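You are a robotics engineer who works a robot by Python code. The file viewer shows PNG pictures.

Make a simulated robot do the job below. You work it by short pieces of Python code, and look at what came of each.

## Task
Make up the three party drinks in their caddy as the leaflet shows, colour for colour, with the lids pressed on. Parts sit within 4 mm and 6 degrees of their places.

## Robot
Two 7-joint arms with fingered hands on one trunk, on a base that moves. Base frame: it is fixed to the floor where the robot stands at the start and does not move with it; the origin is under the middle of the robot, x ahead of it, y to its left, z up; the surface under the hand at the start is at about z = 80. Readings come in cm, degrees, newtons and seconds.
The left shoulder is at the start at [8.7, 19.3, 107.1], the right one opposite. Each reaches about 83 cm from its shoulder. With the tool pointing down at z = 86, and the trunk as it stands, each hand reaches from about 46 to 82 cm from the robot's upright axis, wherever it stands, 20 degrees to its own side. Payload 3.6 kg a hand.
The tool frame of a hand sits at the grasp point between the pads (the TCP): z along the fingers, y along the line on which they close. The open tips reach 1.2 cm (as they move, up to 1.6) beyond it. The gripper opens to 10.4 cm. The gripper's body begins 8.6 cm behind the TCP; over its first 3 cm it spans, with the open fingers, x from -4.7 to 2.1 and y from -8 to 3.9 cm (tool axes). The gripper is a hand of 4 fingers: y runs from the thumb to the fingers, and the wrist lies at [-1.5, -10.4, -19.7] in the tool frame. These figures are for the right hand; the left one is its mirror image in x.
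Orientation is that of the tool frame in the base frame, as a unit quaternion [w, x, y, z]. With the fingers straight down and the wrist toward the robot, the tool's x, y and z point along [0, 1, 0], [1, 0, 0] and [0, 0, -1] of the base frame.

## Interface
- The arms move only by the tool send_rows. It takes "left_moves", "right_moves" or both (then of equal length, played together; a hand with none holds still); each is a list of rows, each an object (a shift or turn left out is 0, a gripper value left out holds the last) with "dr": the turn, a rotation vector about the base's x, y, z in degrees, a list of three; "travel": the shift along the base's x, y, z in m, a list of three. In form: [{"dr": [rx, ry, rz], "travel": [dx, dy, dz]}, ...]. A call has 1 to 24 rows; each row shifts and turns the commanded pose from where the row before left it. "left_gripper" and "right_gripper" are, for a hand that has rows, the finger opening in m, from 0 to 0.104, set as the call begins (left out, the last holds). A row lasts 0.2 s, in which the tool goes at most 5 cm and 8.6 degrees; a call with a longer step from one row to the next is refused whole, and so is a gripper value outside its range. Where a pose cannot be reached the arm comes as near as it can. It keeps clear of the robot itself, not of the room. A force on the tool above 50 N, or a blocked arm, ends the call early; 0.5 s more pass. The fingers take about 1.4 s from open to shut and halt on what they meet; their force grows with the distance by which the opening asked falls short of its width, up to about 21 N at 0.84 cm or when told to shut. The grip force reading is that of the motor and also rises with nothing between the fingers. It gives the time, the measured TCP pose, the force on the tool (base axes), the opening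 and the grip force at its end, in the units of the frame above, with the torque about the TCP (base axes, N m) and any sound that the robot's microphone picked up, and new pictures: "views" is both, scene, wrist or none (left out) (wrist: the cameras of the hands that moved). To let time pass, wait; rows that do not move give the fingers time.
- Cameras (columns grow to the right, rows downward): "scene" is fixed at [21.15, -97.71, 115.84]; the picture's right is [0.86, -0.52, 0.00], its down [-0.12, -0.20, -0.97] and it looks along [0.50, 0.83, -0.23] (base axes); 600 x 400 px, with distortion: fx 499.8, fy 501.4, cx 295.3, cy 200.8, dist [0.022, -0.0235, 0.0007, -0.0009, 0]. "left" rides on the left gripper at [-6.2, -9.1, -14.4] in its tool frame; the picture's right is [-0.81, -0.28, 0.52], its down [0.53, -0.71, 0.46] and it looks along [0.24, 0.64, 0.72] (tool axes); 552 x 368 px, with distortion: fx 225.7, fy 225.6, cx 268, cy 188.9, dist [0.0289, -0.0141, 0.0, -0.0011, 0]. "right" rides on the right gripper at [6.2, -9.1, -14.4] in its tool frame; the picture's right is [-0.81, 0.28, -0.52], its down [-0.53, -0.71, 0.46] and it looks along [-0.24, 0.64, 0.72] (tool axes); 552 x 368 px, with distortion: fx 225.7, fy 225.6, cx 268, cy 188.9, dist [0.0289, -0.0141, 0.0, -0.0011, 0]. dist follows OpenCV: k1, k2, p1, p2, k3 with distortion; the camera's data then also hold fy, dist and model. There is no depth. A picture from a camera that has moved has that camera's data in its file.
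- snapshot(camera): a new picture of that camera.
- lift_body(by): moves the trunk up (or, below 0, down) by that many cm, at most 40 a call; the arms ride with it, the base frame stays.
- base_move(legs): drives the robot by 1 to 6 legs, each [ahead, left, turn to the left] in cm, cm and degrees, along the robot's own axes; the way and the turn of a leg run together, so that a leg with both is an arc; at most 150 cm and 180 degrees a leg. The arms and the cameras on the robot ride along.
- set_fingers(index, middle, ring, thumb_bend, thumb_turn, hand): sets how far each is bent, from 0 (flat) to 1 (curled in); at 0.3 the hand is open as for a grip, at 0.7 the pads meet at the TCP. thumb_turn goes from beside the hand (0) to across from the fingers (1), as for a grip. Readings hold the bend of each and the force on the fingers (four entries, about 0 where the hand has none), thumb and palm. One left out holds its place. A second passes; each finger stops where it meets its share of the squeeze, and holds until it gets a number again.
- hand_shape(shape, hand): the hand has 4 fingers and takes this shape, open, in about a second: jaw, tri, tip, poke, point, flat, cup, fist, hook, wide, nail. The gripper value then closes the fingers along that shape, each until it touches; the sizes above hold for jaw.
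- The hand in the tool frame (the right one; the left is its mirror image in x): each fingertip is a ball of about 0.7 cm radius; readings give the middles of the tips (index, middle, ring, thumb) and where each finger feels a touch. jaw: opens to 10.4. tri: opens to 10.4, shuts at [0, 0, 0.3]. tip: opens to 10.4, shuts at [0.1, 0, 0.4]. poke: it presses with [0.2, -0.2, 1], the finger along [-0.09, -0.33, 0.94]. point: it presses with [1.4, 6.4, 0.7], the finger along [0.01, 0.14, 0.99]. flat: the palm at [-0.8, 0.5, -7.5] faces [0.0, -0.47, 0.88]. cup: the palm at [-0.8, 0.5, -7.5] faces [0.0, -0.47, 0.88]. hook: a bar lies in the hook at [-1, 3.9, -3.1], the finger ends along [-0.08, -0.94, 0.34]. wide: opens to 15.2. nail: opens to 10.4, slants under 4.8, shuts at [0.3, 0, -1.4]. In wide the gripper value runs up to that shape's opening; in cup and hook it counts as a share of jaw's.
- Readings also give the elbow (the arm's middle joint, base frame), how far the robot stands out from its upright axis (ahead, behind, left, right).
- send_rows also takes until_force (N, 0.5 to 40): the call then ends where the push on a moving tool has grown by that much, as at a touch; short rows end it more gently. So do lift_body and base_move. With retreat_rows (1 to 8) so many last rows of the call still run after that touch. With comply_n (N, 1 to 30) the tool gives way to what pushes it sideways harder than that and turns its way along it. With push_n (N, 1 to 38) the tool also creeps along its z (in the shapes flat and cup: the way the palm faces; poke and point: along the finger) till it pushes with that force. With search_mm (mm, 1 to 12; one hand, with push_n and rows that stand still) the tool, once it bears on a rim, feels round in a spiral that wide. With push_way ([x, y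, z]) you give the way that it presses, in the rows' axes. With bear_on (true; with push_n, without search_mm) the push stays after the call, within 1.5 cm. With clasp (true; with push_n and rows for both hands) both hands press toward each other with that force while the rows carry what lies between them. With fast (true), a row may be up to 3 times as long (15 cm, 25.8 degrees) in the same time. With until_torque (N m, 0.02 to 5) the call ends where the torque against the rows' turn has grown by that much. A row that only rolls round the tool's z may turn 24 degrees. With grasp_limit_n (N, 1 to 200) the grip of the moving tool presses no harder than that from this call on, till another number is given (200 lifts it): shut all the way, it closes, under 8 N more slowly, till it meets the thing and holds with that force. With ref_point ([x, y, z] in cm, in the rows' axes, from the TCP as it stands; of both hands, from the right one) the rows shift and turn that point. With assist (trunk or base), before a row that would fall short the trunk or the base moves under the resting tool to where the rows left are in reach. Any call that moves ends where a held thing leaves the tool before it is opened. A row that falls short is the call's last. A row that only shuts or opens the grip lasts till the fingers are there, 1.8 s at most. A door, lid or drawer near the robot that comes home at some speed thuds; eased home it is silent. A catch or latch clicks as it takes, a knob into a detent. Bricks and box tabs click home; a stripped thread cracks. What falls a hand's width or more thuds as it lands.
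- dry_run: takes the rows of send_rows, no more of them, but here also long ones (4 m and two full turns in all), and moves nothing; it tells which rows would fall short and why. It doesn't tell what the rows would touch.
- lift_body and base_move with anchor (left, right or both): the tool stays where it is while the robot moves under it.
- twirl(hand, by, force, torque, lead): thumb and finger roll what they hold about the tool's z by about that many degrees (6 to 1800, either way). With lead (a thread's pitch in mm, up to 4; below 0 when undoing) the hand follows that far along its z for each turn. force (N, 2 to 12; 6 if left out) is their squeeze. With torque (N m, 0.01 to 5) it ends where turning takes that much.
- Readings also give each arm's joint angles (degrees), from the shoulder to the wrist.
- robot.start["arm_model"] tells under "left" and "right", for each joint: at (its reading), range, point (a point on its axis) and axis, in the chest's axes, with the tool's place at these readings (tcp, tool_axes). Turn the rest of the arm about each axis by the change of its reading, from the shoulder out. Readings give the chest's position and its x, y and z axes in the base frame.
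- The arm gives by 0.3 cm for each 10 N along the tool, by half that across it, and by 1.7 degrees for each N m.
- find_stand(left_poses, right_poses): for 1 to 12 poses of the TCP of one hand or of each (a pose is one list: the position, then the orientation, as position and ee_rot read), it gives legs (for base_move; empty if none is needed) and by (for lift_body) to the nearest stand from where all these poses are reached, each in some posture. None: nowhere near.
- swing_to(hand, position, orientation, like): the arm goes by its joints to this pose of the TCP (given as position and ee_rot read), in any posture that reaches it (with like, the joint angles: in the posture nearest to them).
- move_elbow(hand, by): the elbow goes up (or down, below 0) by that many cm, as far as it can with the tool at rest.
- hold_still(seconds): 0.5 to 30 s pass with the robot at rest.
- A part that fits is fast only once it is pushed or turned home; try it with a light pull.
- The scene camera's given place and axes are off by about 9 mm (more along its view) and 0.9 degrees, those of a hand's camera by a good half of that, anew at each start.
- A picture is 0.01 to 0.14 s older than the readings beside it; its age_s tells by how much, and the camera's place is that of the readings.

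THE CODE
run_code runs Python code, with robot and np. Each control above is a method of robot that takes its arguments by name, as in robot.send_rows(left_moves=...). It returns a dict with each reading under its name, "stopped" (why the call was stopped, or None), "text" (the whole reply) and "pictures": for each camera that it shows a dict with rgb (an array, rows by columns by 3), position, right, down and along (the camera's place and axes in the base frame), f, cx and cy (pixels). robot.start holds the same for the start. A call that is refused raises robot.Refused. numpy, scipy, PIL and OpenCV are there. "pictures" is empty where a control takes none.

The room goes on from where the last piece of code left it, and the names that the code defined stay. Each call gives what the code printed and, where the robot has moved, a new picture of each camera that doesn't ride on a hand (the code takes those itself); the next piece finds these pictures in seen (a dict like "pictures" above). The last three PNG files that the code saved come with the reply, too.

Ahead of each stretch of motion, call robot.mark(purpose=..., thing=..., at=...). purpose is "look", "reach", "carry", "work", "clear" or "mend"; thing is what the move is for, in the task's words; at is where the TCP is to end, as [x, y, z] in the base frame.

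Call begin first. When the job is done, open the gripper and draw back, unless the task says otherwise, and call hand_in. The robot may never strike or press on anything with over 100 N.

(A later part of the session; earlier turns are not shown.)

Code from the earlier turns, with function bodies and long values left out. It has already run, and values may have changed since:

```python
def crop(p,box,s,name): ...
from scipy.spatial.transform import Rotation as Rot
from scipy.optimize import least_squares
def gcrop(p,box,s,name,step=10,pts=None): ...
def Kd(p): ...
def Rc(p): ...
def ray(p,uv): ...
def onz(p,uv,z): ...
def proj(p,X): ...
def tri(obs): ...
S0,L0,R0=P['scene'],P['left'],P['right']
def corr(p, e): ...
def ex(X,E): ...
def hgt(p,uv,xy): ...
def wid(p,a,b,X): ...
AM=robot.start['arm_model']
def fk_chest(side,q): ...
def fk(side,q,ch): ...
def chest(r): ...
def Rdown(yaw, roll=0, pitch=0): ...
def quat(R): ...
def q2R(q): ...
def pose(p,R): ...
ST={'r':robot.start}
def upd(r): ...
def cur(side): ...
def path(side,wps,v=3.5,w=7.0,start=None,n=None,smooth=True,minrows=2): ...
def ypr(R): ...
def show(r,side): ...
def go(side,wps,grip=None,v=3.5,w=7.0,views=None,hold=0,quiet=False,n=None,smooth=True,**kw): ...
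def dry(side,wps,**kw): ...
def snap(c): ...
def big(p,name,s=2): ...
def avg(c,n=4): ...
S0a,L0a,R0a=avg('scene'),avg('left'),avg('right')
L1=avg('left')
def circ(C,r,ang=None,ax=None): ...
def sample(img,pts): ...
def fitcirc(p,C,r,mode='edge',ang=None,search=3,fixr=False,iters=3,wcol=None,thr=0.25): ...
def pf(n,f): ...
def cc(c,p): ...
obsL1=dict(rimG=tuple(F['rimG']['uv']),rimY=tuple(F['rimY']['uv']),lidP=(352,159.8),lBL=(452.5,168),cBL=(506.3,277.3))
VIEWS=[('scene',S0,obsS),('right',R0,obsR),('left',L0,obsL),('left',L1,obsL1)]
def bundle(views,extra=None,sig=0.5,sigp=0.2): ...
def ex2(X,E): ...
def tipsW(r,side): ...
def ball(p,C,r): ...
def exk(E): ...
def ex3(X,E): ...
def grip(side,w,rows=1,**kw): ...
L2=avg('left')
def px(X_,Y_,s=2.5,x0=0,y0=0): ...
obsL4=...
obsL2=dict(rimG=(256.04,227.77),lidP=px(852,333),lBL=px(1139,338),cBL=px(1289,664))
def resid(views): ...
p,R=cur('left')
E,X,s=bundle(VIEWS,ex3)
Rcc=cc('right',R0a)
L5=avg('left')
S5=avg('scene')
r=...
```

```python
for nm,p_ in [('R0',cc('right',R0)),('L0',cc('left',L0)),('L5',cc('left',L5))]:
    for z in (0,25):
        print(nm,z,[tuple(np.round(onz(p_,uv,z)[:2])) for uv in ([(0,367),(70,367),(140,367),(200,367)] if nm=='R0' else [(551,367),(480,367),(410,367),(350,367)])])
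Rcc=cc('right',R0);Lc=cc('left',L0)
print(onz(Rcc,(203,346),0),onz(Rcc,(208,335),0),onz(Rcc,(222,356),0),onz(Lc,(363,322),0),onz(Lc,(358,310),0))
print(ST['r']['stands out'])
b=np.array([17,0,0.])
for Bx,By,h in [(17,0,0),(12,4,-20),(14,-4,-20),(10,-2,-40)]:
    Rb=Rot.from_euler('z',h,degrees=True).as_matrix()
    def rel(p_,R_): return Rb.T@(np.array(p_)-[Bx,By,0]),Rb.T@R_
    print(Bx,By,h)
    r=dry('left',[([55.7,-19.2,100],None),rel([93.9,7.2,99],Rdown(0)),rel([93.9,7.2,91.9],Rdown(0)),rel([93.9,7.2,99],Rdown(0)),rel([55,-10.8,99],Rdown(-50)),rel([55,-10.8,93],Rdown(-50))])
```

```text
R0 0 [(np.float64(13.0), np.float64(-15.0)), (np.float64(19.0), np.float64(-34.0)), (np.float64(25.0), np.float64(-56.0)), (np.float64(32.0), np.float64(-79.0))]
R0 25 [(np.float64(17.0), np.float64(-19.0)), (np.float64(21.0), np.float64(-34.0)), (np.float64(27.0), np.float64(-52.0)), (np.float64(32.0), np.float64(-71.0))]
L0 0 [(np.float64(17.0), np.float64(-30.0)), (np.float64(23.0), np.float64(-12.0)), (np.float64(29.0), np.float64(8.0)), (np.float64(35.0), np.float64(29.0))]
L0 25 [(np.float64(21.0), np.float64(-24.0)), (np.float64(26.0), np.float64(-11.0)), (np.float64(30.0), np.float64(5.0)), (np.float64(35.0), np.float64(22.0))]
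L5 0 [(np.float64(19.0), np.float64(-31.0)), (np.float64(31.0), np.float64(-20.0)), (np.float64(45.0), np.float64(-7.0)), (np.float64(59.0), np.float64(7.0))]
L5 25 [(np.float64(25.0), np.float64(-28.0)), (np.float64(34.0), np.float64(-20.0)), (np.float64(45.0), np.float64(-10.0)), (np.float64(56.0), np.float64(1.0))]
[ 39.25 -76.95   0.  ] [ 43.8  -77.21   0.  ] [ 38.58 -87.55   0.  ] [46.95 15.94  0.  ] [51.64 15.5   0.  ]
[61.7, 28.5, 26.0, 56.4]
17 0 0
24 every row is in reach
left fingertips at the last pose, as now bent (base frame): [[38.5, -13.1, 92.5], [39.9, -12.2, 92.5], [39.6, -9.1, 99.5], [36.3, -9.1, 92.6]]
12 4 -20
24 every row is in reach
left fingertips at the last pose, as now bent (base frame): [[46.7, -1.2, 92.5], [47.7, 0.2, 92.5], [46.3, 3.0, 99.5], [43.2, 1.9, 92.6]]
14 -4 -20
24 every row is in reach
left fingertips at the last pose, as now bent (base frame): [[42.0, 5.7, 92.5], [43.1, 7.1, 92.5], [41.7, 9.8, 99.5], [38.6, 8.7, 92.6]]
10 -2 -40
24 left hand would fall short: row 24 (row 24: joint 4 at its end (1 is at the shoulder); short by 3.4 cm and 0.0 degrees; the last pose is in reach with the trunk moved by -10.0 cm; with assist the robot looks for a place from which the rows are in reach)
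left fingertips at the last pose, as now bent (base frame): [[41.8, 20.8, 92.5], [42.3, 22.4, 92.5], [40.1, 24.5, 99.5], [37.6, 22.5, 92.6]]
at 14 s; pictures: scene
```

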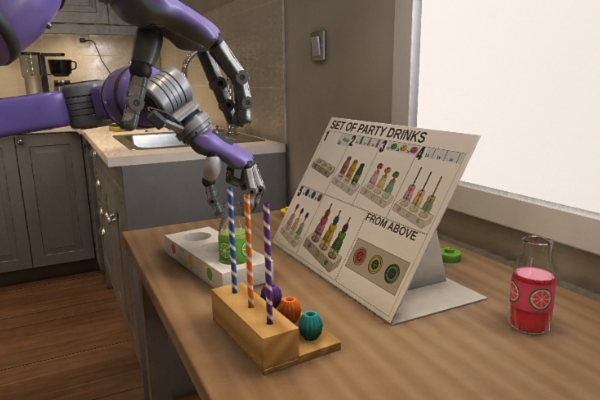

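```python
robot.mark(purpose='clear',thing='green bottle',at=[55.7,-19.2,98.5])
r=grip('left',6.5)
p,R=cur('left')
robot.mark(purpose='reach',thing='yellow bottle',at=[93.9,7.2,91.9])
r=go('left',[(p+[0,0,4],None),(p+[3,5,6.8],Rdown(-25)),([74,7.2,98.5],Rdown(-8))],v=3.6)
r=upd(robot.base_move(legs=[[17,0,0]]));show(r,'left');print(r['stands out'])
L6=avg('left');big(L6,'a.png',2.5);S6=avg('scene');big(S6,'b.png',2)
```

```text
t 15.7 stopped None | pos [55.72, -18.98, 93.07] yaw,tilt (np.float64(-29.6), np.float64(0.2)) F [-0.3, 0.5, 0.2] T [-0.03, 0.0, 0.0] w 6.47 gf 0.0
   q [131.1, -2.2, -86.5, 77.7, 66.2, -71.5, 54.4] elbow [39.65, 15.3, 110.33] ff [0.1, 0.1, 0.0, 0.1, 0.0, 0.0] chest [7.1, 0.04, 107.57] base [0.02, -0.09, -0.2]
   tips [[-0.93, 3.91, 0.39], [0.8, 3.89, 0.49], [2.52, -0.71, -5.58], [0.03, -4.09, 0.28]]
   left_mean force [0.02, -0.16, -0.21]
   right_mean force [-0.11, -0.18, -0.19]
   left joints allow a turn about the tool's z of [80.0, -50.0]
t 18.5 stopped None | pos [73.85, 7.09, 98.39] yaw,tilt (np.float64(-8.3), np.float64(0.5)) F [-0.6, 0.5, -0.3] T [-0.04, -0.02, 0.03] w 6.49 gf 0.0
   q [132.9, 14.4, -83.9, 49.6, 74.1, -68.9, 29.1] elbow [39.6, 24.25, 112.0] ff [0.0, 0.0, 0.0, 0.0, 0.0, 0.0] chest [6.95, -0.03, 108.41] base [0.02, -0.09, -0.2]
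   tips [[-0.93, 3.91, 0.39], [0.8, 3.89, 0.49], [2.52, -0.71, -5.58], [0.03, -4.09, 0.28]]
   left joints allow a turn about the tool's z of [30.0, -50.0]
t 20.2 stopped None | pos [90.92, 7.23, 98.35] yaw,tilt (np.float64(-8.1), np.float64(0.4)) F [-0.6, -0.3, 0.0] T [-0.01, 0.03, 0.01] w 6.49 gf 0.1
   q [132.9, 14.5, -83.9, 49.8, 74.0, -68.9, 29.3] elbow [56.12, 24.34, 112.29] ff [0.0, 0.0, 0.0, 0.0, 0.0, 0.1] chest [24.02, -0.07, 108.26] base [17.05, -0.05, -0.0]
   tips [[-0.93, 3.91, 0.39], [0.8, 3.89, 0.49], [2.52, -0.71, -5.58], [0.03, -4.09, 0.28]]
[81.0, 28.4, 31.2, 56.3]
at 20 s; pictures: scene, a.png, b.png
```

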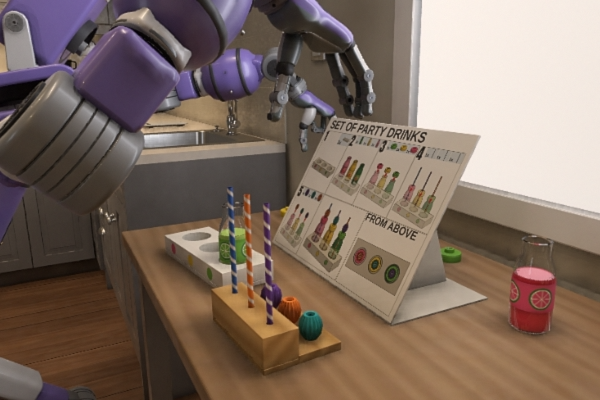

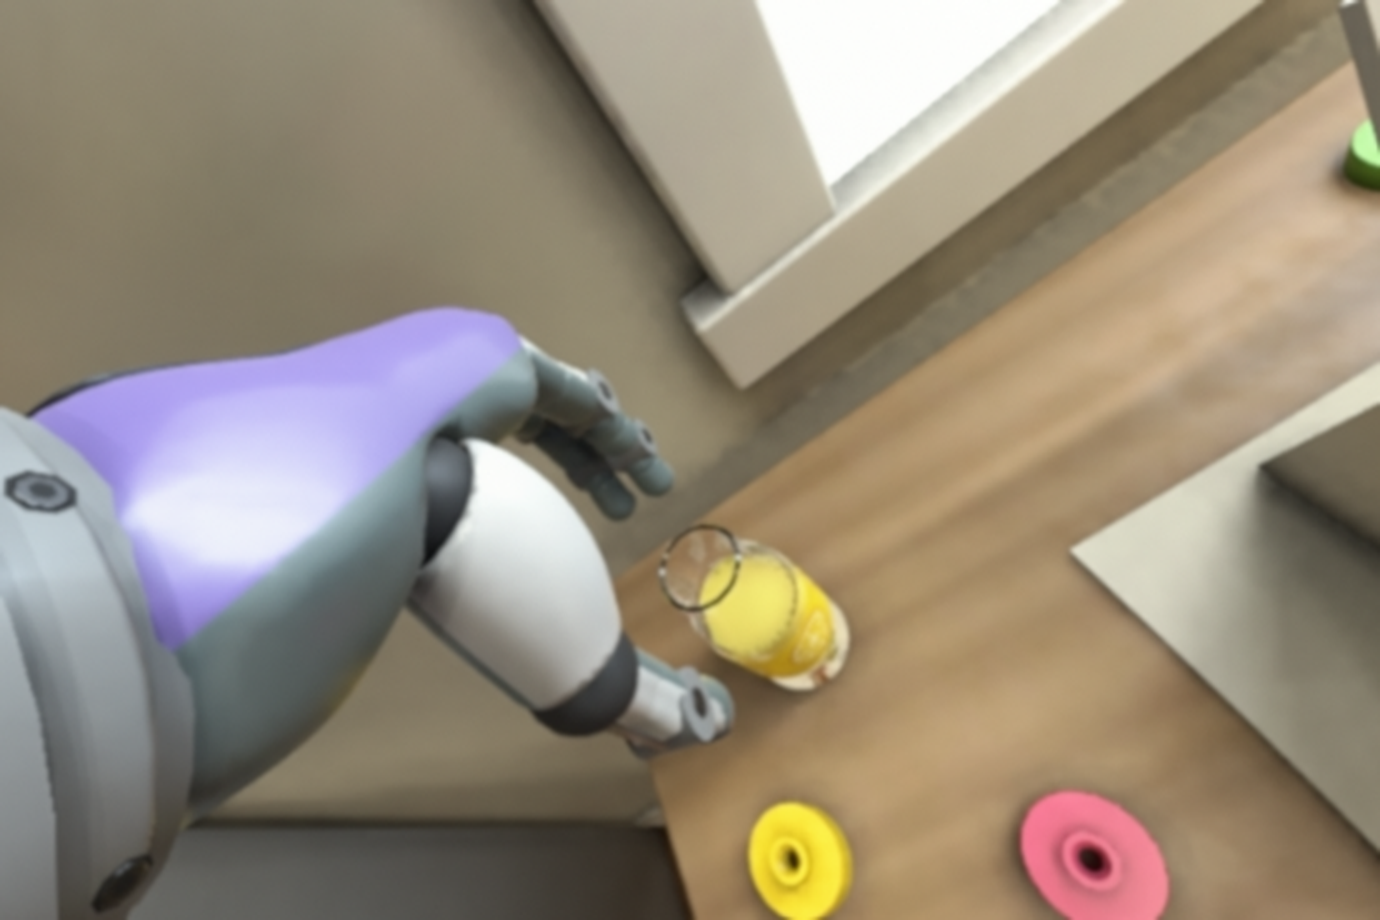

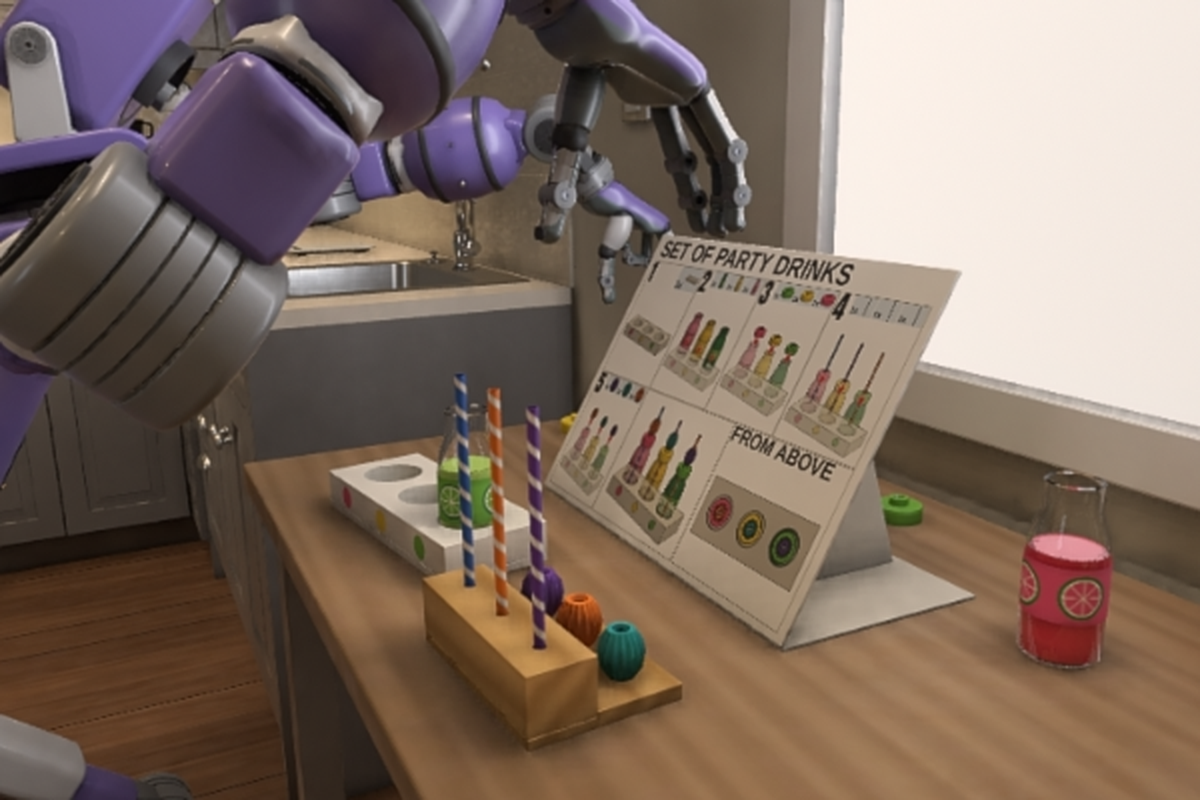

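```python
L6c=cc('left',L6)
f=fitcirc(L6c,X['rimY'],1.83,'dark');pf('rimY',f)
fy=fitcirc(L6c,onz(L6c,px(792,860),82.0),0.4,'edge',wcol=[1,1,1],search=2);pf('holeY',fy)
fp=fitcirc(L6c,onz(L6c,px(1092,860),82.0),0.4,'edge',wcol=[1,1,1],search=2);pf('holeP',fp)
obsL6=dict(rimY=tuple(f['uv']),lidP=tuple(fp['uv']),lidY=tuple(fy['uv']),fBL=px(1070,549))
obsL1['lidY']=(283.6,185.2);obsL2['lidY']=px(665,416);obsL1['fBL']=px(894,265);obsL2['fBL']=px(871,198)
VIEWS.append(('left',L6,obsL6))
E,X,s=bundle(VIEWS,ex3);CAL=E;print(E,np.sqrt(np.mean(s.fun**2)));resid(VIEWS)
for n in ['hP','hY','hG','rimG','rimY','lidP','lidY','fBL']: print(n,X[n])
L6c=cc('left',L6);Sc=cc('scene',S6)
print('strut',onz(L6c,px(1258,466),80.4),'table back',onz(L6c,px(1340,70),80.1),onz(L6c,px(730,495),80.1))
print('knee',[hgt(Sc,uv,[30,-6]) for uv in [(0,358),(40,372),(105,395)]],'torso',[hgt(Sc,uv,[24,-10]) for uv in [(27,188),(0,243)]])
print('elbow bottom',hgt(Sc,(82,214),[28,-52]), ST['r']['right_elbow'])
gl=onz(Sc,(450,257.5),80.1);print(gl)
gcrop(L6,(280,300,480,368),7,'a.png')
gcrop(L6,(500,0,552,90),10,'b.png',pts=np.r_[proj(L6c,circ(gl,2.15)),proj(L6c,circ(gl+[0,0,1.3],2.15))])
```

```text
rimY [93.86  7.3  92.82] r 1.817 uv [278.74 226.13] res 0.11 59
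holeY [85.02 13.02 82.  ] r 0.301 uv [317.06 343.76] res 0.28 72
holeP [79.88  2.39 82.  ] r 0.375 uv [435.89 343.27] res 0.09 72
{'scene': array([ 0.6 ,  0.39,  1.82, -0.47, -0.46,  0.7 ]), 'left': array([0.16, 0.05, 0.15, 0.08, 0.33, 0.15]), 'right': array([-0.33, -0.15, -0.04,  0.16,  0.05, -0.47])} 0.5270659806005675
  view 4 left lidP [-2.51  0.13]
hP [54.42 -2.66 84.02]
hY [ 55.02 -10.81  84.03]
hG [ 55.67 -18.98  84.04]
rimG [68.87 15.51 92.84]
rimY [93.86  7.25 92.84]
lidP [79.95  2.3  82.12]
lidY [85.07 13.   82.17]
fBL [89.63 -6.43 80.36]
strut [ 87.95 -14.52  80.4 ] table back [101.98 -36.83  80.1 ] [105.36   5.81  80.1 ]
knee [array([18.09, -6.59, 70.31]), array([23.54, -5.93, 65.48]), array([33.52, -6.43, 57.49])] torso [array([ 25.45, -10.05,  98.92]), array([ 20.77, -10.07,  90.88])]
elbow bottom [ 27.82 -51.98 104.01] [27.62, -50.35, 109.8]
[ 96.   -31.76  80.1 ]
at 20 s; pictures: a.png, b.png
```

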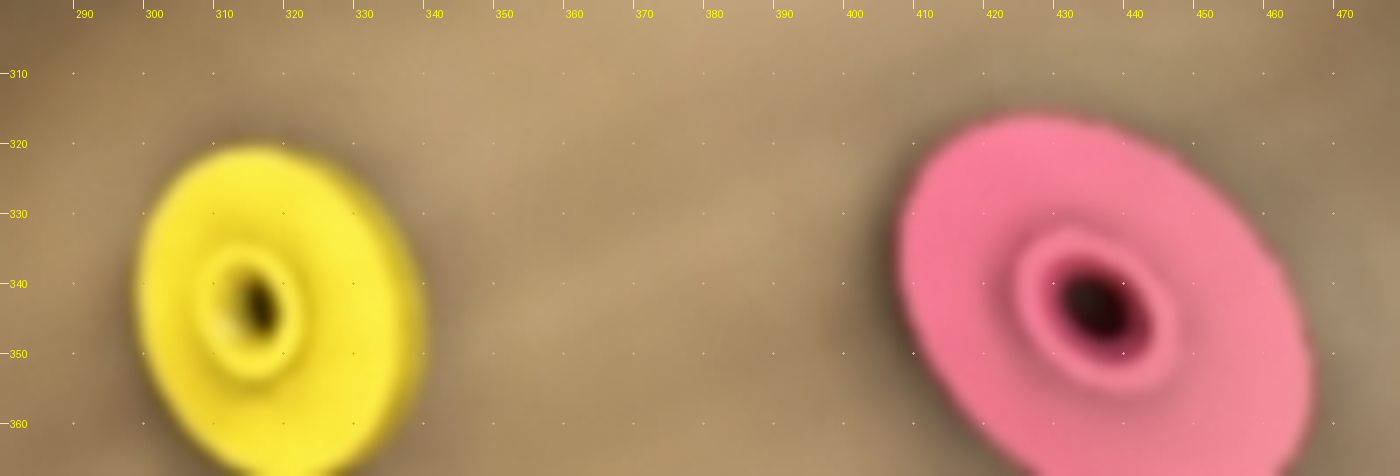

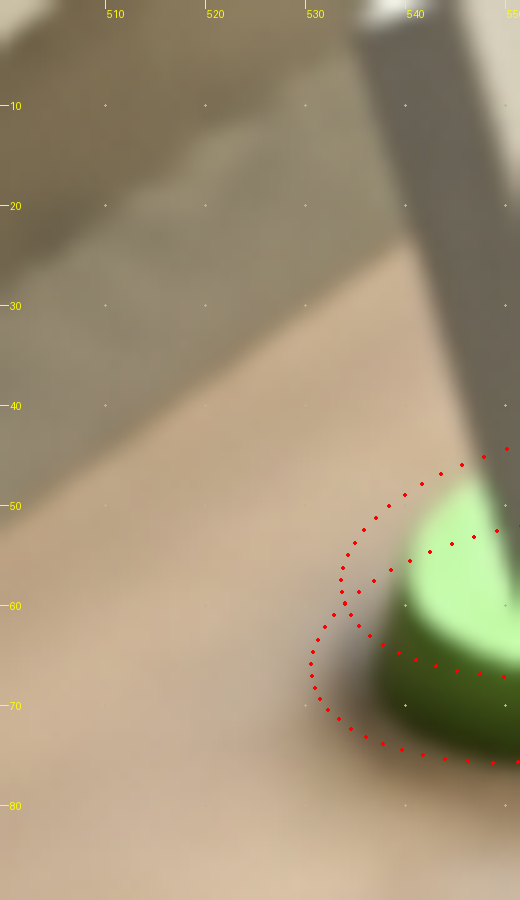

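```python
Rg=Rdown(-8);g=np.array([93.86,7.28,91.95])-Rg@np.array([0.05,-0.1,0])
p,R=cur('left')
wp=[(np.r_[g[:2]+[-0.3,0],95.3],Rg),(g,Rg)]
r=dry('left',wp,v=1.8)
robot.mark(purpose='reach',thing='yellow bottle',at=list(g))
r=go('left',wp,v=1.8)
L7=avg('left');f=fitcirc(cc('left',L7),X['rimY'],1.83,'dark');pf('rim',f)
p,R=cur('left');print('rim in tool',R.T@(f['C']-p))
```

```text
6 every row is in reach
left fingertips at the last pose, as now bent (base frame): [[97.6, 5.7, 91.6], [97.8, 7.4, 91.6], [93.5, 9.7, 97.6], [89.8, 7.7, 91.7]]
t 21.8 stopped None | pos [93.81, 7.16, 92.09] yaw,tilt (np.float64(-8.2), np.float64(0.2)) F [0.9, -0.4, 0.1] T [-0.03, -0.02, 0.0] w 6.49 gf 0.0
   q [126.6, 7.7, -83.1, 35.4, 72.2, -61.3, 22.1] elbow [57.15, 20.91, 108.61] ff [0.0, 0.1, 0.0, 0.0, 0.0, 0.0] chest [24.0, -0.07, 108.26] base [17.23, -0.22, -0.1]
   tips [[-0.93, 3.91, 0.39], [0.8, 3.89, 0.49], [2.52, -0.71, -5.58], [0.03, -4.09, 0.28]]
   left joints allow a turn about the tool's z of [20.0, -30.0]
rim [93.8   7.28 92.84] r 1.807 uv [255.63 227.82] res 0.1 48
rim in tool [ 0.12 -0.03 -0.75]
at 22 s; pictures: scene
```

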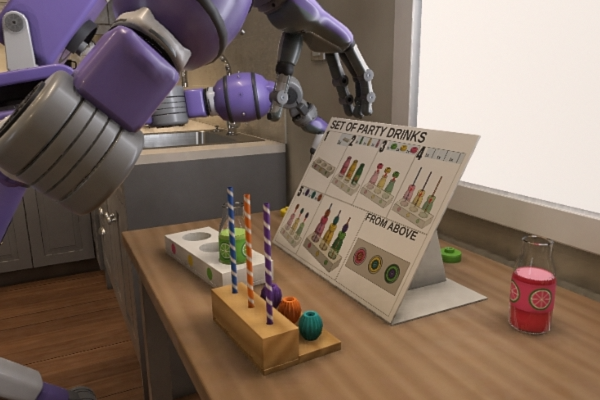

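```python
r=grip('left',0,grasp_limit_n=16)
def tcenter(r,side):
    t=[np.array(a) for a in r[side+'_touch'] if a is not None]
    if len(t)<3: return None
    t=np.array(t)[:,:2];A=np.c_[2*t,np.ones(len(t))];x=np.linalg.lstsq(A,(t**2).sum(1),rcond=None)[0];return x[:2],np.sqrt(x[2]+x[:2]@x[:2])
print(tcenter(r,'left'))
p,R=cur('left')
def wps(yaw):
    Rg=Rdown(yaw);tgt=X['hY']-Rg@np.array([0.1,-0.1,0]);tgt[2]=97.0
    return [(p+[-0.3,0,2.5],None),(p+[-7,-1,6.3],Rdown(-10)),([66,1,99],Rdown(-25)),(tgt+[1.5,2.2,1.6],Rdown(yaw+2)),(tgt,Rg)]
for yaw in (-35,-45): dry('left',wps(yaw)+[(wps(yaw)[-1][0]-[0,0,4],None)],v=3)
```

```text
t 23.9 stopped None | pos [93.85, 7.16, 92.1] yaw,tilt (np.float64(-8.2), np.float64(0.2)) F [0.1, 0.0, -0.6] T [0.01, -0.04, 0.03] w 2.91 gf 13.6
   q [126.6, 7.7, -83.1, 35.3, 72.3, -61.2, 22.0] elbow [56.95, 20.67, 108.94] ff [7.4, 6.6, 0.0, 0.0, 12.5, 0.0] chest [24.01, -0.08, 108.26] base [17.23, -0.22, -0.1]
   tips [[-0.89, 2.02, 0.41], [0.87, 2.1, 0.4], [2.46, -0.66, -6.1], [-0.01, -2.61, 0.26]]
   left_mean force [0.29, -0.1, -0.03]
   left_touch [[-0.7, 1.65, 0.35], [0.63, 1.75, 0.43], None, [0.04, -2.05, 0.31]]
   right_mean force [-0.04, 0.05, -0.02]
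   left joints allow a turn about the tool's z of [20.0, -30.0]
(array([ 0.1 , -0.11]), np.float64(1.9372463994780862))
19 every row is in reach
left fingertips at the last pose, as now bent (base frame): [[56.2, -12.8, 92.5], [57.3, -11.4, 92.5], [55.9, -8.5, 99.0], [52.9, -9.4, 92.6]]
19 every row is in reach
left fingertips at the last pose, as now bent (base frame): [[55.8, -13.0, 92.5], [57.1, -11.8, 92.5], [56.3, -8.7, 99.0], [53.1, -9.1, 92.6]]
at 24 s; pictures: scene
```

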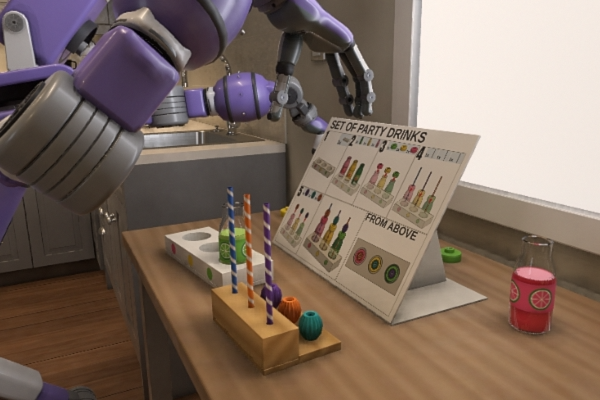

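```python
w_=wps(-38)
robot.mark(purpose='carry',thing='yellow bottle',at=[w_[-1][0][0],w_[-1][0][1],93.2])
r=go('left',w_,v=2.8,hold=2)
L8=avg('left');S8=avg('scene');L8c=cc('left',L8);Sc=cc('scene',S8)
p,R=cur('left');b=p+R@np.array([0.1,-0.1,11.95]);print('foot',b,X['hY'])
f=fitcirc(L8c,X['hY'],2.9,wcol=[1,1,1],ang=np.arange(120,300,5),fixr=True);pf('hY',f)
f2=fitcirc(L8c,X['hP'],2.9,wcol=[1,1,1]);pf('hP',f2)
gcrop(L8,(250,200,370,310),9,'a.png',pts=np.r_[proj(L8c,circ(X['hY'],2.93)),proj(L8c,circ(b,2.8,np.arange(0,360,10)))])
gcrop(S8,(185,190,250,265),14,'b.png',pts=np.r_[proj(Sc,circ(X['hY'],2.93)),proj(Sc,circ(b,2.8,np.arange(0,360,10)))])
```

```text
t 28.3 stopped None | pos [55.03, -11.18, 96.82] yaw,tilt (np.float64(-37.7), np.float64(0.5)) F [-0.1, 0.5, -3.3] T [0.01, -0.01, 0.0] w 2.92 gf 16.7
   q [138.8, 14.3, -81.5, 124.4, 72.9, -81.7, 75.7] elbow [55.8, 24.16, 114.75] ff [8.6, 7.3, 0.1, 0.0, 14.5, 0.0] chest [24.25, -0.09, 107.88] base [17.23, -0.21, -0.1]
   tips [[-0.89, 2.02, 0.41], [1.07, 2.12, 0.4], [2.56, -0.36, -6.59], [-0.03, -2.48, 0.31]]
   left_mean force [-0.06, -0.3, -2.88]
   left_touch [[-0.67, 1.59, 0.36], [0.65, 1.71, 0.44], None, [-0.06, -2.04, 0.15]]
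   right_mean force [-0.48, 0.0, -0.1]
   left joints allow a turn about the tool's z of [220.0, -130.0]
foot [ 54.92 -11.01  84.87] [ 55.02 -10.81  84.03]
hY [ 54.91 -10.92  84.03] r 2.9 uv [318.61 266.62] res 0.1 30
hP [54.29 -2.74 84.02] r 2.898 uv [292.05 338.97] res 0.1 55
at 28 s; pictures: scene, a.png, b.png
```

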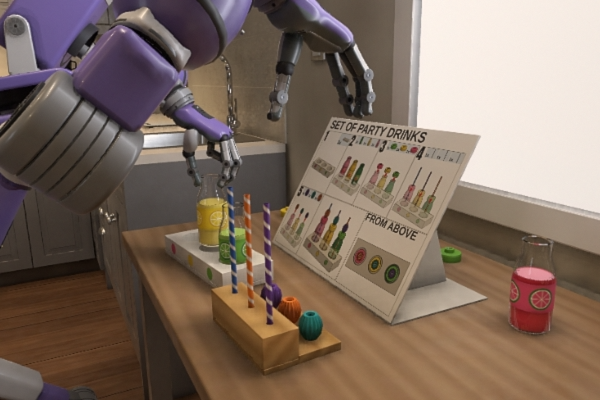

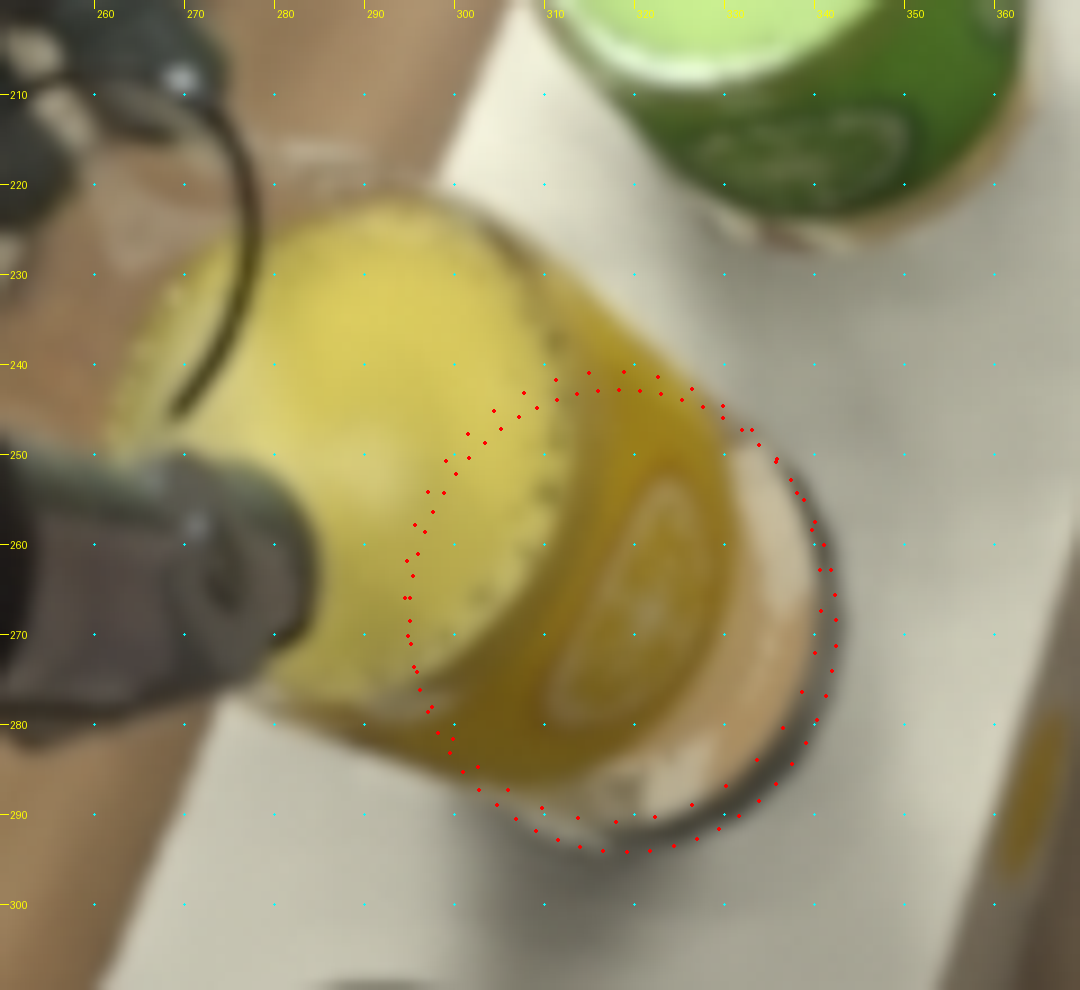

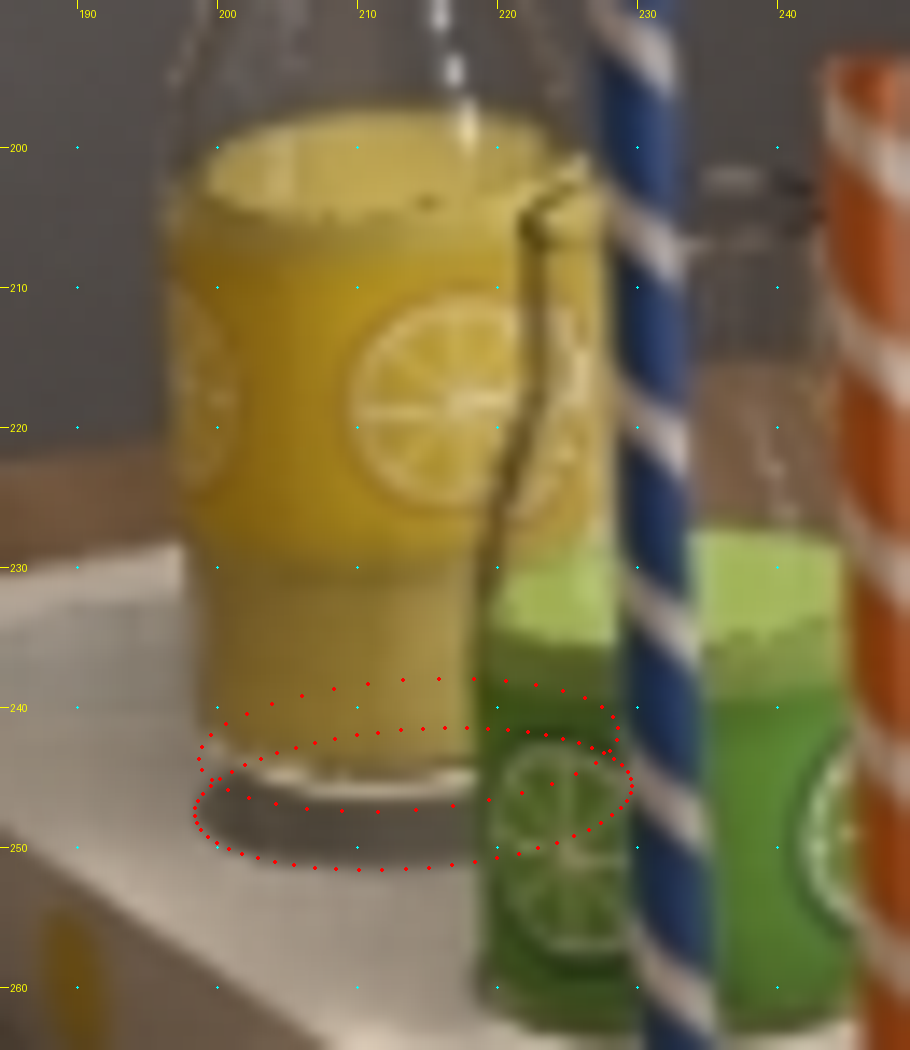

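```python
p,R=cur('left')
r=go('left',[(p+[0.04,0.08,-0.6],None),(p+[0.04,0.08,-4.1],None)],v=0.6,until_force=4)
```

```text
t 31.0 stopped stopped in row 8 (left hand): the force on the tool changed by as much as was asked; the commanded pose now lies on the row's line, as far along as the tool got | pos [55.19, -10.88, 93.04] yaw,tilt (np.float64(-37.7), np.float64(0.3)) F [0.0, 0.1, -1.9] T [0.0, -0.01, 0.0] w 2.86 gf 16.6
   q [134.5, 14.6, -85.6, 126.8, 66.1, -80.5, 78.1] elbow [56.06, 24.46, 112.09] ff [9.0, 9.5, 0.1, 0.0, 15.6, 0.0] chest [24.24, -0.1, 107.88] base [17.23, -0.21, -0.1]
   tips [[-0.85, 1.95, 0.38], [0.8, 2.14, 0.4], [2.56, -0.36, -6.59], [0.12, -2.49, 0.2]]
   left_touch [[-0.69, 1.62, 0.42], [0.53, 1.8, 0.44], None, [0.06, -2.15, 0.32]]
   left joints allow a turn about the tool's z of [220.0, -130.0]
   stopped in row 8 (left hand) the force on the tool changed by as much as was asked; the commanded pose now lies on the row's line, as far along as the tool got
at 31 s; pictures: scene
```

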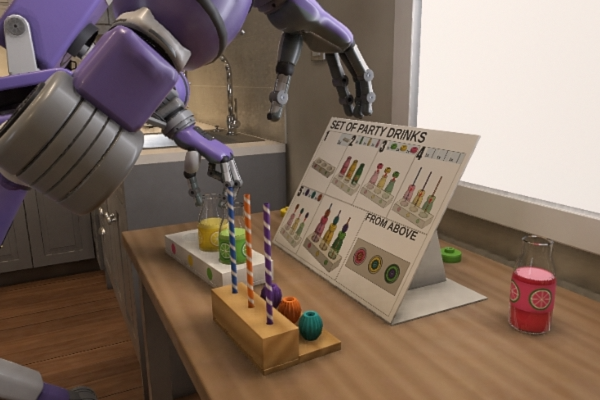

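```python
L0c,L1c,L2c,L6c=[cc('left',q_) for q_ in (L0,L1,L2,L6)]
print('sill low',tri([(L6c,px(741,388)),(L1c,px(681,195)),(L2c,px(640,132)),(L0c,px(484,167,2))]))
print('sill top',tri([(L6c,px(698,330)),(L1c,px(645,135)),(L2c,px(597,63))]))
print('sill back',tri([(L6c,px(682,300)),(L1c,px(632,125)),(L2c,px(585,52))]))
print('frame',tri([(L6c,px(735,292)),(L1c,px(665,107))]))
Sc=cc('scene',S6)
def ony(p,uv,y):
    o,d=ray(p,uv);return o+d*(y-o[1])/d[1]
print('gusset',onz(Sc,(445.5,280),80.4),ony(Sc,(436.5,229),-39.5))
print({n:X[n] for n in ['lBL','lBR','lTL','lTR']})
print(onz(Sc,(487,297.5),80.3))
gcrop(S6,(380,100,600,340),4,'a.png')
```

```text
sill low (array([105.68,   0.65,  87.41]), [array([0.3, 0.1]), array([-0.1,  0.3]), array([-0.2, -0. ]), array([ 0.1, -0.2])])
sill top (array([105.88,   0.6 ,  92.85]), [array([ 0.5, -0.4]), array([0., 1.]), array([-0.4, -0.7])])
sill back (array([108.84,   0.28,  92.98]), [array([-0.5,  0. ]), array([0.5, 0.1]), array([-0.1, -0.2])])
frame (array([105.42,  -1.87,  93.57]), [array([-0.8,  0.3]), array([ 0.5, -0.2])])
gusset [ 86.22 -39.71  80.4 ] [ 83.55 -39.5   90.05]
{'lBL': array([70.43, -5.06, 80.49]), 'lBR': array([ 67.48, -46.94,  80.44]), 'lTL': array([ 85.27,  -6.1 , 106.56]), 'lTR': array([ 82.42, -47.83, 106.52])}
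[ 86.6  -48.08  80.3 ]
at 31 s; pictures: a.png
```

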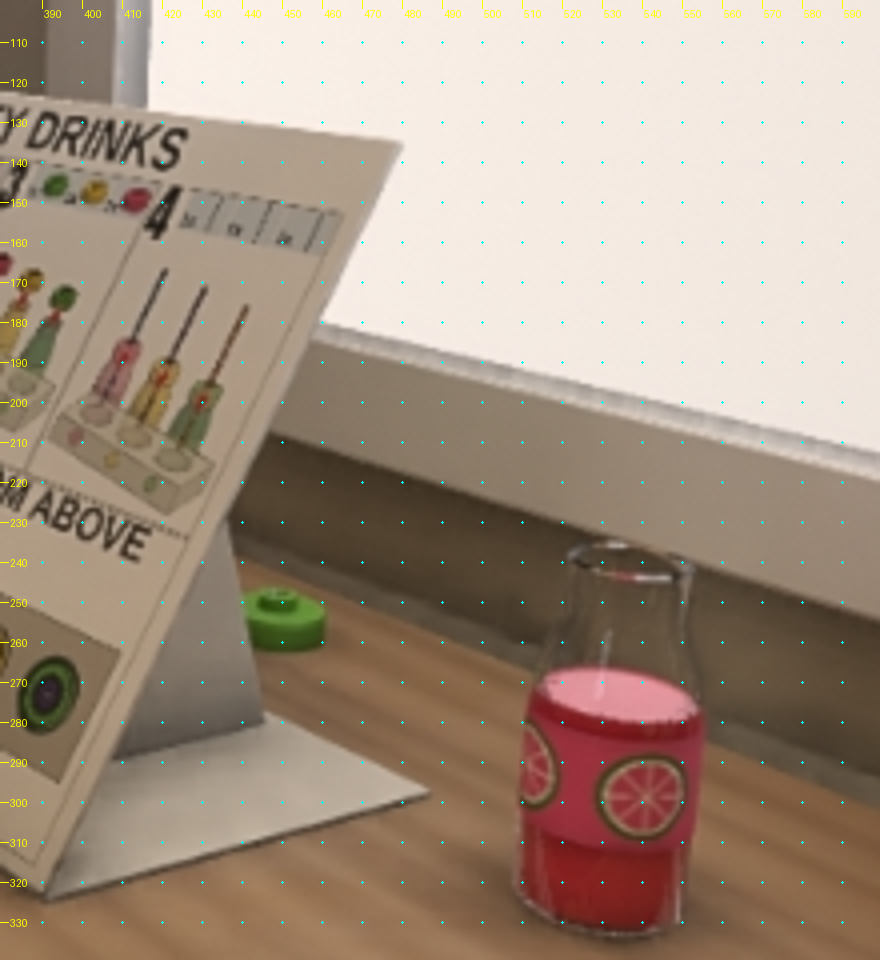

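```python
from scipy.spatial import cKDTree
from scipy.optimize import minimize
def quad(a,b,c,d,n=40,m=30):
    a,b,c,d=map(np.array,(a,b,c,d));u=np.linspace(0,1,n)[:,None,None];v=np.linspace(0,1,m)[None,:,None]
    return ((1-v)*((1-u)*a+u*b)+v*((1-u)*d+u*c)).reshape(-1,3)
OB={}
OB['leaf']=np.r_[quad(X['lBL'],X['lBR'],X['lTR'],X['lTL'],60,45),quad([68.2,-38.5,80.4],[86.2,-39.7,80.4],[80.5,-39.3,102],[80.4,-39.3,102],25,30),quad([70,-13.3,80.4],[88,-14.5,80.4],[82.3,-14.1,102],[82.2,-14.1,102],25,30)]
OB['sill']=np.r_[quad([105.7,0.6,87.4],[98,-90,87.4],[98,-90,93],[105.7,0.6,93],100,7),quad([108.5,30,80],[98.5+2,-90,80],[98.5+2,-90,140],[110.5,30,140],100,50)]
def cyl(c,r,z0,z1): return np.concatenate([circ([c[0],c[1],z],r,np.arange(0,360,30)) for z in np.arange(z0,z1+.01,(z1-z0)/max(2,int(z1-z0)))])
OB['straws']=np.concatenate([cyl(X[n],0.4,85,100.7) for n in ['stB','stO','stP']])
OB['pinkb']=np.r_[cyl([84.4,-57.5],2.8,80,88),cyl([84.4,-57.5],2,88,93)]
OB['caddyb']=np.concatenate([np.r_[cyl(X[n],2.8,84,89),cyl(X[n],2.2,89,95.5)] for n in ['hY','hG']])
TREE={k:cKDTree(v) for k,v in OB.items()}
def seg(a,b,r0,r1,n):
    t=np.linspace(0,1,n)[:,None];return np.c_[(1-t)*np.array(a,float)+t*np.array(b,float),r0+(r1-r0)*t]
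def handsph(side,w=6):
    h=w/2+0.75;S=[]
    for x in (0.8,-0.9): S+=[seg([x,h,0.3],[x,h+1.0,-3.5],0.75,0.9,4),seg([x,h+1.0,-3.5],[x,2.8,-9],0.9,1.1,4)]
    S+=[seg([-2.7,2.5,-4.3],[-3,2.6,-9],1,1.2,3),seg([-2.5,-0.7,-5],[-2.7,2.5,-4.3],0.8,1,2)]
    S+=[seg([0,-h,0.3],[0,-h-1.2,-4],0.8,1.3,4),seg([0,-h-1.2,-4.5],[0,-5.3,-9],1.5,2,3)]
    S+=[seg([-1.2,0.8,-10],[-1.3,-5.5,-13.5],3.3,3.8,4),seg([-1.5,-7,-15],[-1.5,-10.4,-19.7],4,4.5,3),seg([6.2,-9.1,-14.4],[3,-9,-15],2.5,2,2)]
    S=np.concatenate(S)
    if side=='left': S[:,0]*=-1
    return S
def spheres(side,q,ch,w=6):
    p,R,pts=fk(side,q,ch);H=handsph(side,w)
    Hw=np.c_[p+H[:,:3]@R.T,H[:,3]]
    f=pts[4]+0.62*(pts[5]-pts[4])
    A=np.r_[seg(pts[1],pts[3],6.5,6,6),np.r_[pts[3],7.3][None],seg(pts[4],f,5.5,6.4,5),seg(f,pts[5],5.5,4.5,3)]
    return p,R,pts,Hw,A
def clear(side,q,ch,obs,w=6,detail=False):
    p,R,pts,H,A=spheres(side,q,ch,w);S=np.r_[H,A]
    d={k:TREE[k].query(S[:,:3])[0]-S[:,3] for k in obs}
    d['table']=np.r_[H[22:,2]-H[22:,3],A[:,2]-A[:,3]]-80.1
    if detail: return {k:(round(float(v.min()),1),int(v.argmin())) for k,v in d.items()}
    return p,R,pts,np.concatenate(list(d.values()))
def chest_at(x,y,h,lift=0):
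    Rb=Rot.from_euler('z',h,degrees=True).as_matrix()
    pit=34.25-0.67*lift;cR=Rot.from_euler('y',pit,degrees=True).as_matrix()
    return np.array([x,y,0])+Rb@np.array([7.0-0.18*lift,0,108.05+lift]),Rb@cR
RNG=np.array(AM['right']['range'])
GL=np.array([95.4,-32.3,81.3])
def solve(xmax,lift,rollmax,seed,obs=('leaf','sill','straws'),hfix=None):
    rg=np.random.default_rng(seed)
    def f(x):
        q=x[:7];ch=chest_at(x[7],x[8],x[9],lift)
        p,R,pts,d=clear('right',q,ch,obs)
        tilt=np.degrees(np.arccos(np.clip(-R[2,2],-1,1)))
        leg=np.hypot(x[7]-39.3,x[8]+77)
        return np.r_[(p-GL)*10,R[2,1]*300,max(0,tilt-rollmax),np.maximum(0,5-d)*0.7,max(0,35-leg)*3,0.003*q,0.02*x[9]]
    lo=np.r_[RNG[:,0]+8,0,-90,-10];hi=np.r_[RNG[:,1]-8,xmax,-20,70];lo[3]=20
    x0=np.r_[np.array([100,40,40,60,90,-50,0])+rg.normal(0,30,7),xmax-1,-48,20];x0=np.clip(x0,lo+.1,hi-.1)
    s=least_squares(f,x0,bounds=(lo,hi),max_nfev=80)
    return s
import time;t0=time.time()
for xmax,lift,rm in [(24,0,45),(30,0,45),(30,0,20),(30,0,2),(30,12,45)]:
    ss=sorted([solve(xmax,lift,rm,k) for k in range(4)],key=lambda s:s.cost);s=ss[0];x=s.x
    ch=chest_at(x[7],x[8],x[9],lift);p,R,pts=fk('right',x[:7],ch)
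    print(xmax,lift,rm,'cost',round(s.cost,1),'q',x[:7].round(0),'base',x[7:].round(1),'p',p,'ypr',ypr(R),'z',R[:,2],'sh',pts[1].round(0),'el',pts[3].round(0),'wr',pts[5].round(0),clear('right',x[:7],ch,('leaf','sill','straws','pinkb'),detail=True))
print(time.time()-t0,len(handsph('right')))
```

```text
24 0 45 cost 33.8 q [ 77.  59. -47.  88.  62. -34.  66.] base [ 24.  -45.6  34.2] p [ 95.28 -32.31  81.32] ypr (np.float64(6.8), np.float64(45.5)) z [-0.08  0.71 -0.7 ] sh [ 42. -57. 107.] el [ 68. -70.  95.] wr [ 87. -49.  94.] {'leaf': (2.2, 35), 'sill': (1.9, 28), 'straws': (7.9, 37), 'pinkb': (-4.5, 48), 'table': (1.0, 0)}
30 0 45 cost 32.3 q [ 77.  57. -51. 101.  49. -38.  80.] base [ 30.  -43.3  26.5] p [ 95.29 -32.31  81.32] ypr (np.float64(5.4), np.float64(45.3)) z [-0.07  0.71 -0.7 ] sh [ 46. -57. 107.] el [ 70. -72.  94.] wr [ 86. -48.  94.] {'leaf': (2.0, 35), 'sill': (2.1, 28), 'straws': (6.5, 37), 'pinkb': (-5.0, 48), 'table': (1.1, 0)}
30 0 20 cost 6.7 q [ 82.  48. -35.  84.  85. -73. -69.] base [ 30.  -43.3  32.3] p [ 95.4  -32.3   81.34] ypr (np.float64(112.3), np.float64(20.0)) z [ 0.32  0.13 -0.94] sh [ 48. -55. 107.] el [ 75. -64.  94.] wr [ 94. -44. 100.] {'leaf': (4.0, 47), 'sill': (4.2, 32), 'straws': (4.8, 37), 'pinkb': (-3.5, 44), 'table': (1.3, 0)}
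30 0 2 cost 11.9 q [ 84.  48. -36.  82.  79. -74. -36.] base [ 30.  -43.3  33.1] p [ 95.35 -32.3   81.34] ypr (np.float64(85.5), np.float64(2.8)) z [ 0.05 -0.   -1.  ] sh [ 48. -55. 107.] el [ 75. -63.  94.] wr [ 95. -43. 101.] {'leaf': (3.0, 35), 'sill': (3.3, 30), 'straws': (4.6, 37), 'pinkb': (-2.7, 44), 'table': (1.4, 0)}
30 12 45 cost 8.8 q [  59.   58.  -44.   75.  114.  -46. -121.] base [ 30.  -43.3  39.7] p [ 95.4  -32.31  81.35] ypr (np.float64(130.0), np.float64(38.6)) z [ 0.48  0.4  -0.78] sh [ 47. -54. 119.] el [ 73. -66. 105.] wr [ 94. -47.  98.] {'leaf': (3.8, 47), 'sill': (4.4, 32), 'straws': (12.9, 38), 'pinkb': (0.9, 47), 'table': (1.2, 0)}
26.498825311660767 37
at 31 s; pictures: none, as the robot has not moved
```

```python
Sc=cc('scene',S6)
for uv in [(107,0),(85,20),(62,60),(27,188),(0,243),(0,358),(40,372),(105,395)]: print(uv,ony(Sc,uv,-8)-[17.1,0,0],ony(Sc,uv,0)-[17.1,0,0])
t0=time.time()
def solve2(xmax,lift,rollmax,seed,obs=('leaf','sill','straws'),cl=6,x0=None):
    rg=np.random.default_rng(seed)
    def f(x):
        q=x[:7];ch=chest_at(x[7],x[8],x[9],lift)
        p,R,pts,d=clear('right',q,ch,obs)
        tilt=np.degrees(np.arccos(np.clip(-R[2,2],-1,1)))
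        leg=np.hypot(x[7]-39.3,x[8]+77)
        d=d[:-(15+15)] if False else d
        return np.r_[(p-GL)*10,R[2,1]*300,max(0,tilt-rollmax)*2,np.maximum(0,cl-d)**1.5*0.3,max(0,35-leg)*3,0.003*q,0.01*x[9]]
    lo=np.r_[RNG[:,0]+8,0,-90,-10];hi=np.r_[RNG[:,1]-8,xmax,-20,100];lo[3]=20
    x0=np.r_[np.array([80,48,-36,70,80,-70,-40])+rg.normal(0,25,7),xmax-1,-45,40];x0=np.clip(x0,lo+.1,hi-.1)
    return least_squares(f,x0,bounds=(lo,hi),max_nfev=60)
for xmax,lift,rm in [(22,0,6),(26,0,6),(26,-8,6),(26,10,6),(30,10,6),(30,20,6),(34,20,6)]:
    ss=sorted([solve2(xmax,lift,rm,k) for k in range(3)],key=lambda s:s.cost);s=ss[0];x=s.x
    ch=chest_at(x[7],x[8],x[9],lift);p,R,pts=fk('right',x[:7],ch)
    print(xmax,lift,rm,'cost',round(s.cost,1),'q',x[:7].round(0),'base',x[7:].round(1),'p',p,'ypr',ypr(R),'z',R[:,2],'sh',pts[1].round(0),'el',pts[3].round(0),'wr',pts[5].round(0),clear('right',x[:7],ch,('leaf','sill','straws'),detail=True))
print(time.time()-t0)
```

```text
(107, 0) [ 23.38  -8.   127.24] [ 25.     0.   128.35]
(85, 20) [ 19.75  -8.   124.09] [ 21.05   0.   124.9 ]
(62, 60) [ 15.74  -8.   118.03] [ 16.67   0.   118.3 ]
(27, 188) [ 8.42 -8.   98.54] [ 8.69  0.   97.04]
(0, 243) [ 3.63 -8.   90.3 ] [ 3.46  0.   88.07]
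(0, 358) [ 1.06 -8.   71.02] [ 0.67  0.   67.04]
(40, 372) [ 6.42 -8.   66.62] [ 6.51  0.   62.24]
(105, 395) [16.23 -8.   58.5 ] [17.2  -0.   53.39]
22 0 6 cost 29.7 q [ 89.  62. -42.  62.  95. -69. -58.] base [ 22.  -46.9  48.4] p [ 95.36 -32.35  81.33] ypr (np.float64(93.1), np.float64(6.2)) z [ 0.11  0.01 -0.99] sh [ 42. -53. 107.] el [ 72. -60.  99.] wr [ 95. -43. 101.] {'leaf': (1.0, 46), 'sill': (3.4, 31), 'straws': (3.7, 38), 'table': (1.4, 0)}
26 0 6 cost 17.1 q [ 87.  55. -39.  73.  88. -72. -50.] base [ 26.  -44.8  40.2] p [ 95.36 -32.32  81.35] ypr (np.float64(93.0), np.float64(6.2)) z [ 0.11  0.01 -0.99] sh [ 45. -54. 107.] el [ 74. -62.  97.] wr [ 95. -43. 101.] {'leaf': (2.6, 46), 'sill': (3.4, 31), 'straws': (4.5, 38), 'table': (1.4, 0)}
26 -8 6 cost 13.1 q [109.  45. -48.  71.  87. -79. -44.] base [ 26.  -44.7  31.6] p [ 95.36 -32.3   81.35] ypr (np.float64(91.5), np.float64(6.2)) z [ 0.11  0.   -0.99] sh [ 45. -56.  99.] el [ 75. -62.  92.] wr [ 95. -43. 101.] {'leaf': (3.3, 35), 'sill': (3.5, 31), 'straws': (4.6, 37), 'table': (1.4, 0)}
26 10 6 cost 33.9 q [ 58.  63. -30.  67.  97. -58. -63.] base [ 26.  -44.9  51.7] p [ 95.36 -32.35  81.34] ypr (np.float64(94.5), np.float64(6.2)) z [ 0.11  0.01 -0.99] sh [ 45. -51. 117.] el [ 73. -60. 105.] wr [ 96. -43. 101.] {'leaf': (0.6, 46), 'sill': (3.2, 31), 'straws': (9.7, 38), 'table': (1.4, 0)}
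30 10 6 cost 20.1 q [ 55.  61. -29.  78.  91. -58. -55.] base [ 30.  -43.4  46.4] p [ 95.36 -32.32  81.35] ypr (np.float64(94.4), np.float64(6.2)) z [ 0.11  0.01 -0.99] sh [ 49. -52. 117.] el [ 75. -63. 104.] wr [ 96. -43. 101.] {'leaf': (2.1, 46), 'sill': (3.3, 31), 'straws': (10.5, 38), 'table': (1.4, 0)}
30 20 6 cost 22.2 q [ 57.  79. -80.  67. 156. -29. -98.] base [ 30.  -43.3  62.9] p [ 95.36 -32.31  81.39] ypr (np.float64(95.5), np.float64(6.1)) z [ 0.11  0.01 -0.99] sh [ 50. -47. 127.] el [ 79. -56. 121.] wr [ 96. -43. 101.] {'leaf': (1.9, 46), 'sill': (3.2, 31), 'straws': (19.9, 38), 'table': (1.5, 0)}
34 20 6 cost 14.5 q [  77.   80. -104.   80.  156.  -17.  -93.] base [ 34.  -42.4  59. ] p [ 95.36 -32.3   81.37] ypr (np.float64(92.5), np.float64(6.1)) z [ 0.11  0.   -0.99] sh [ 53. -48. 127.] el [ 82. -58. 122.] wr [ 95. -43. 101.] {'leaf': (3.2, 47), 'sill': (3.4, 31), 'straws': (20.6, 37), 'table': (1.4, 0)}
12.759855270385742
at 31 s; pictures: none, as the robot has not moved
```

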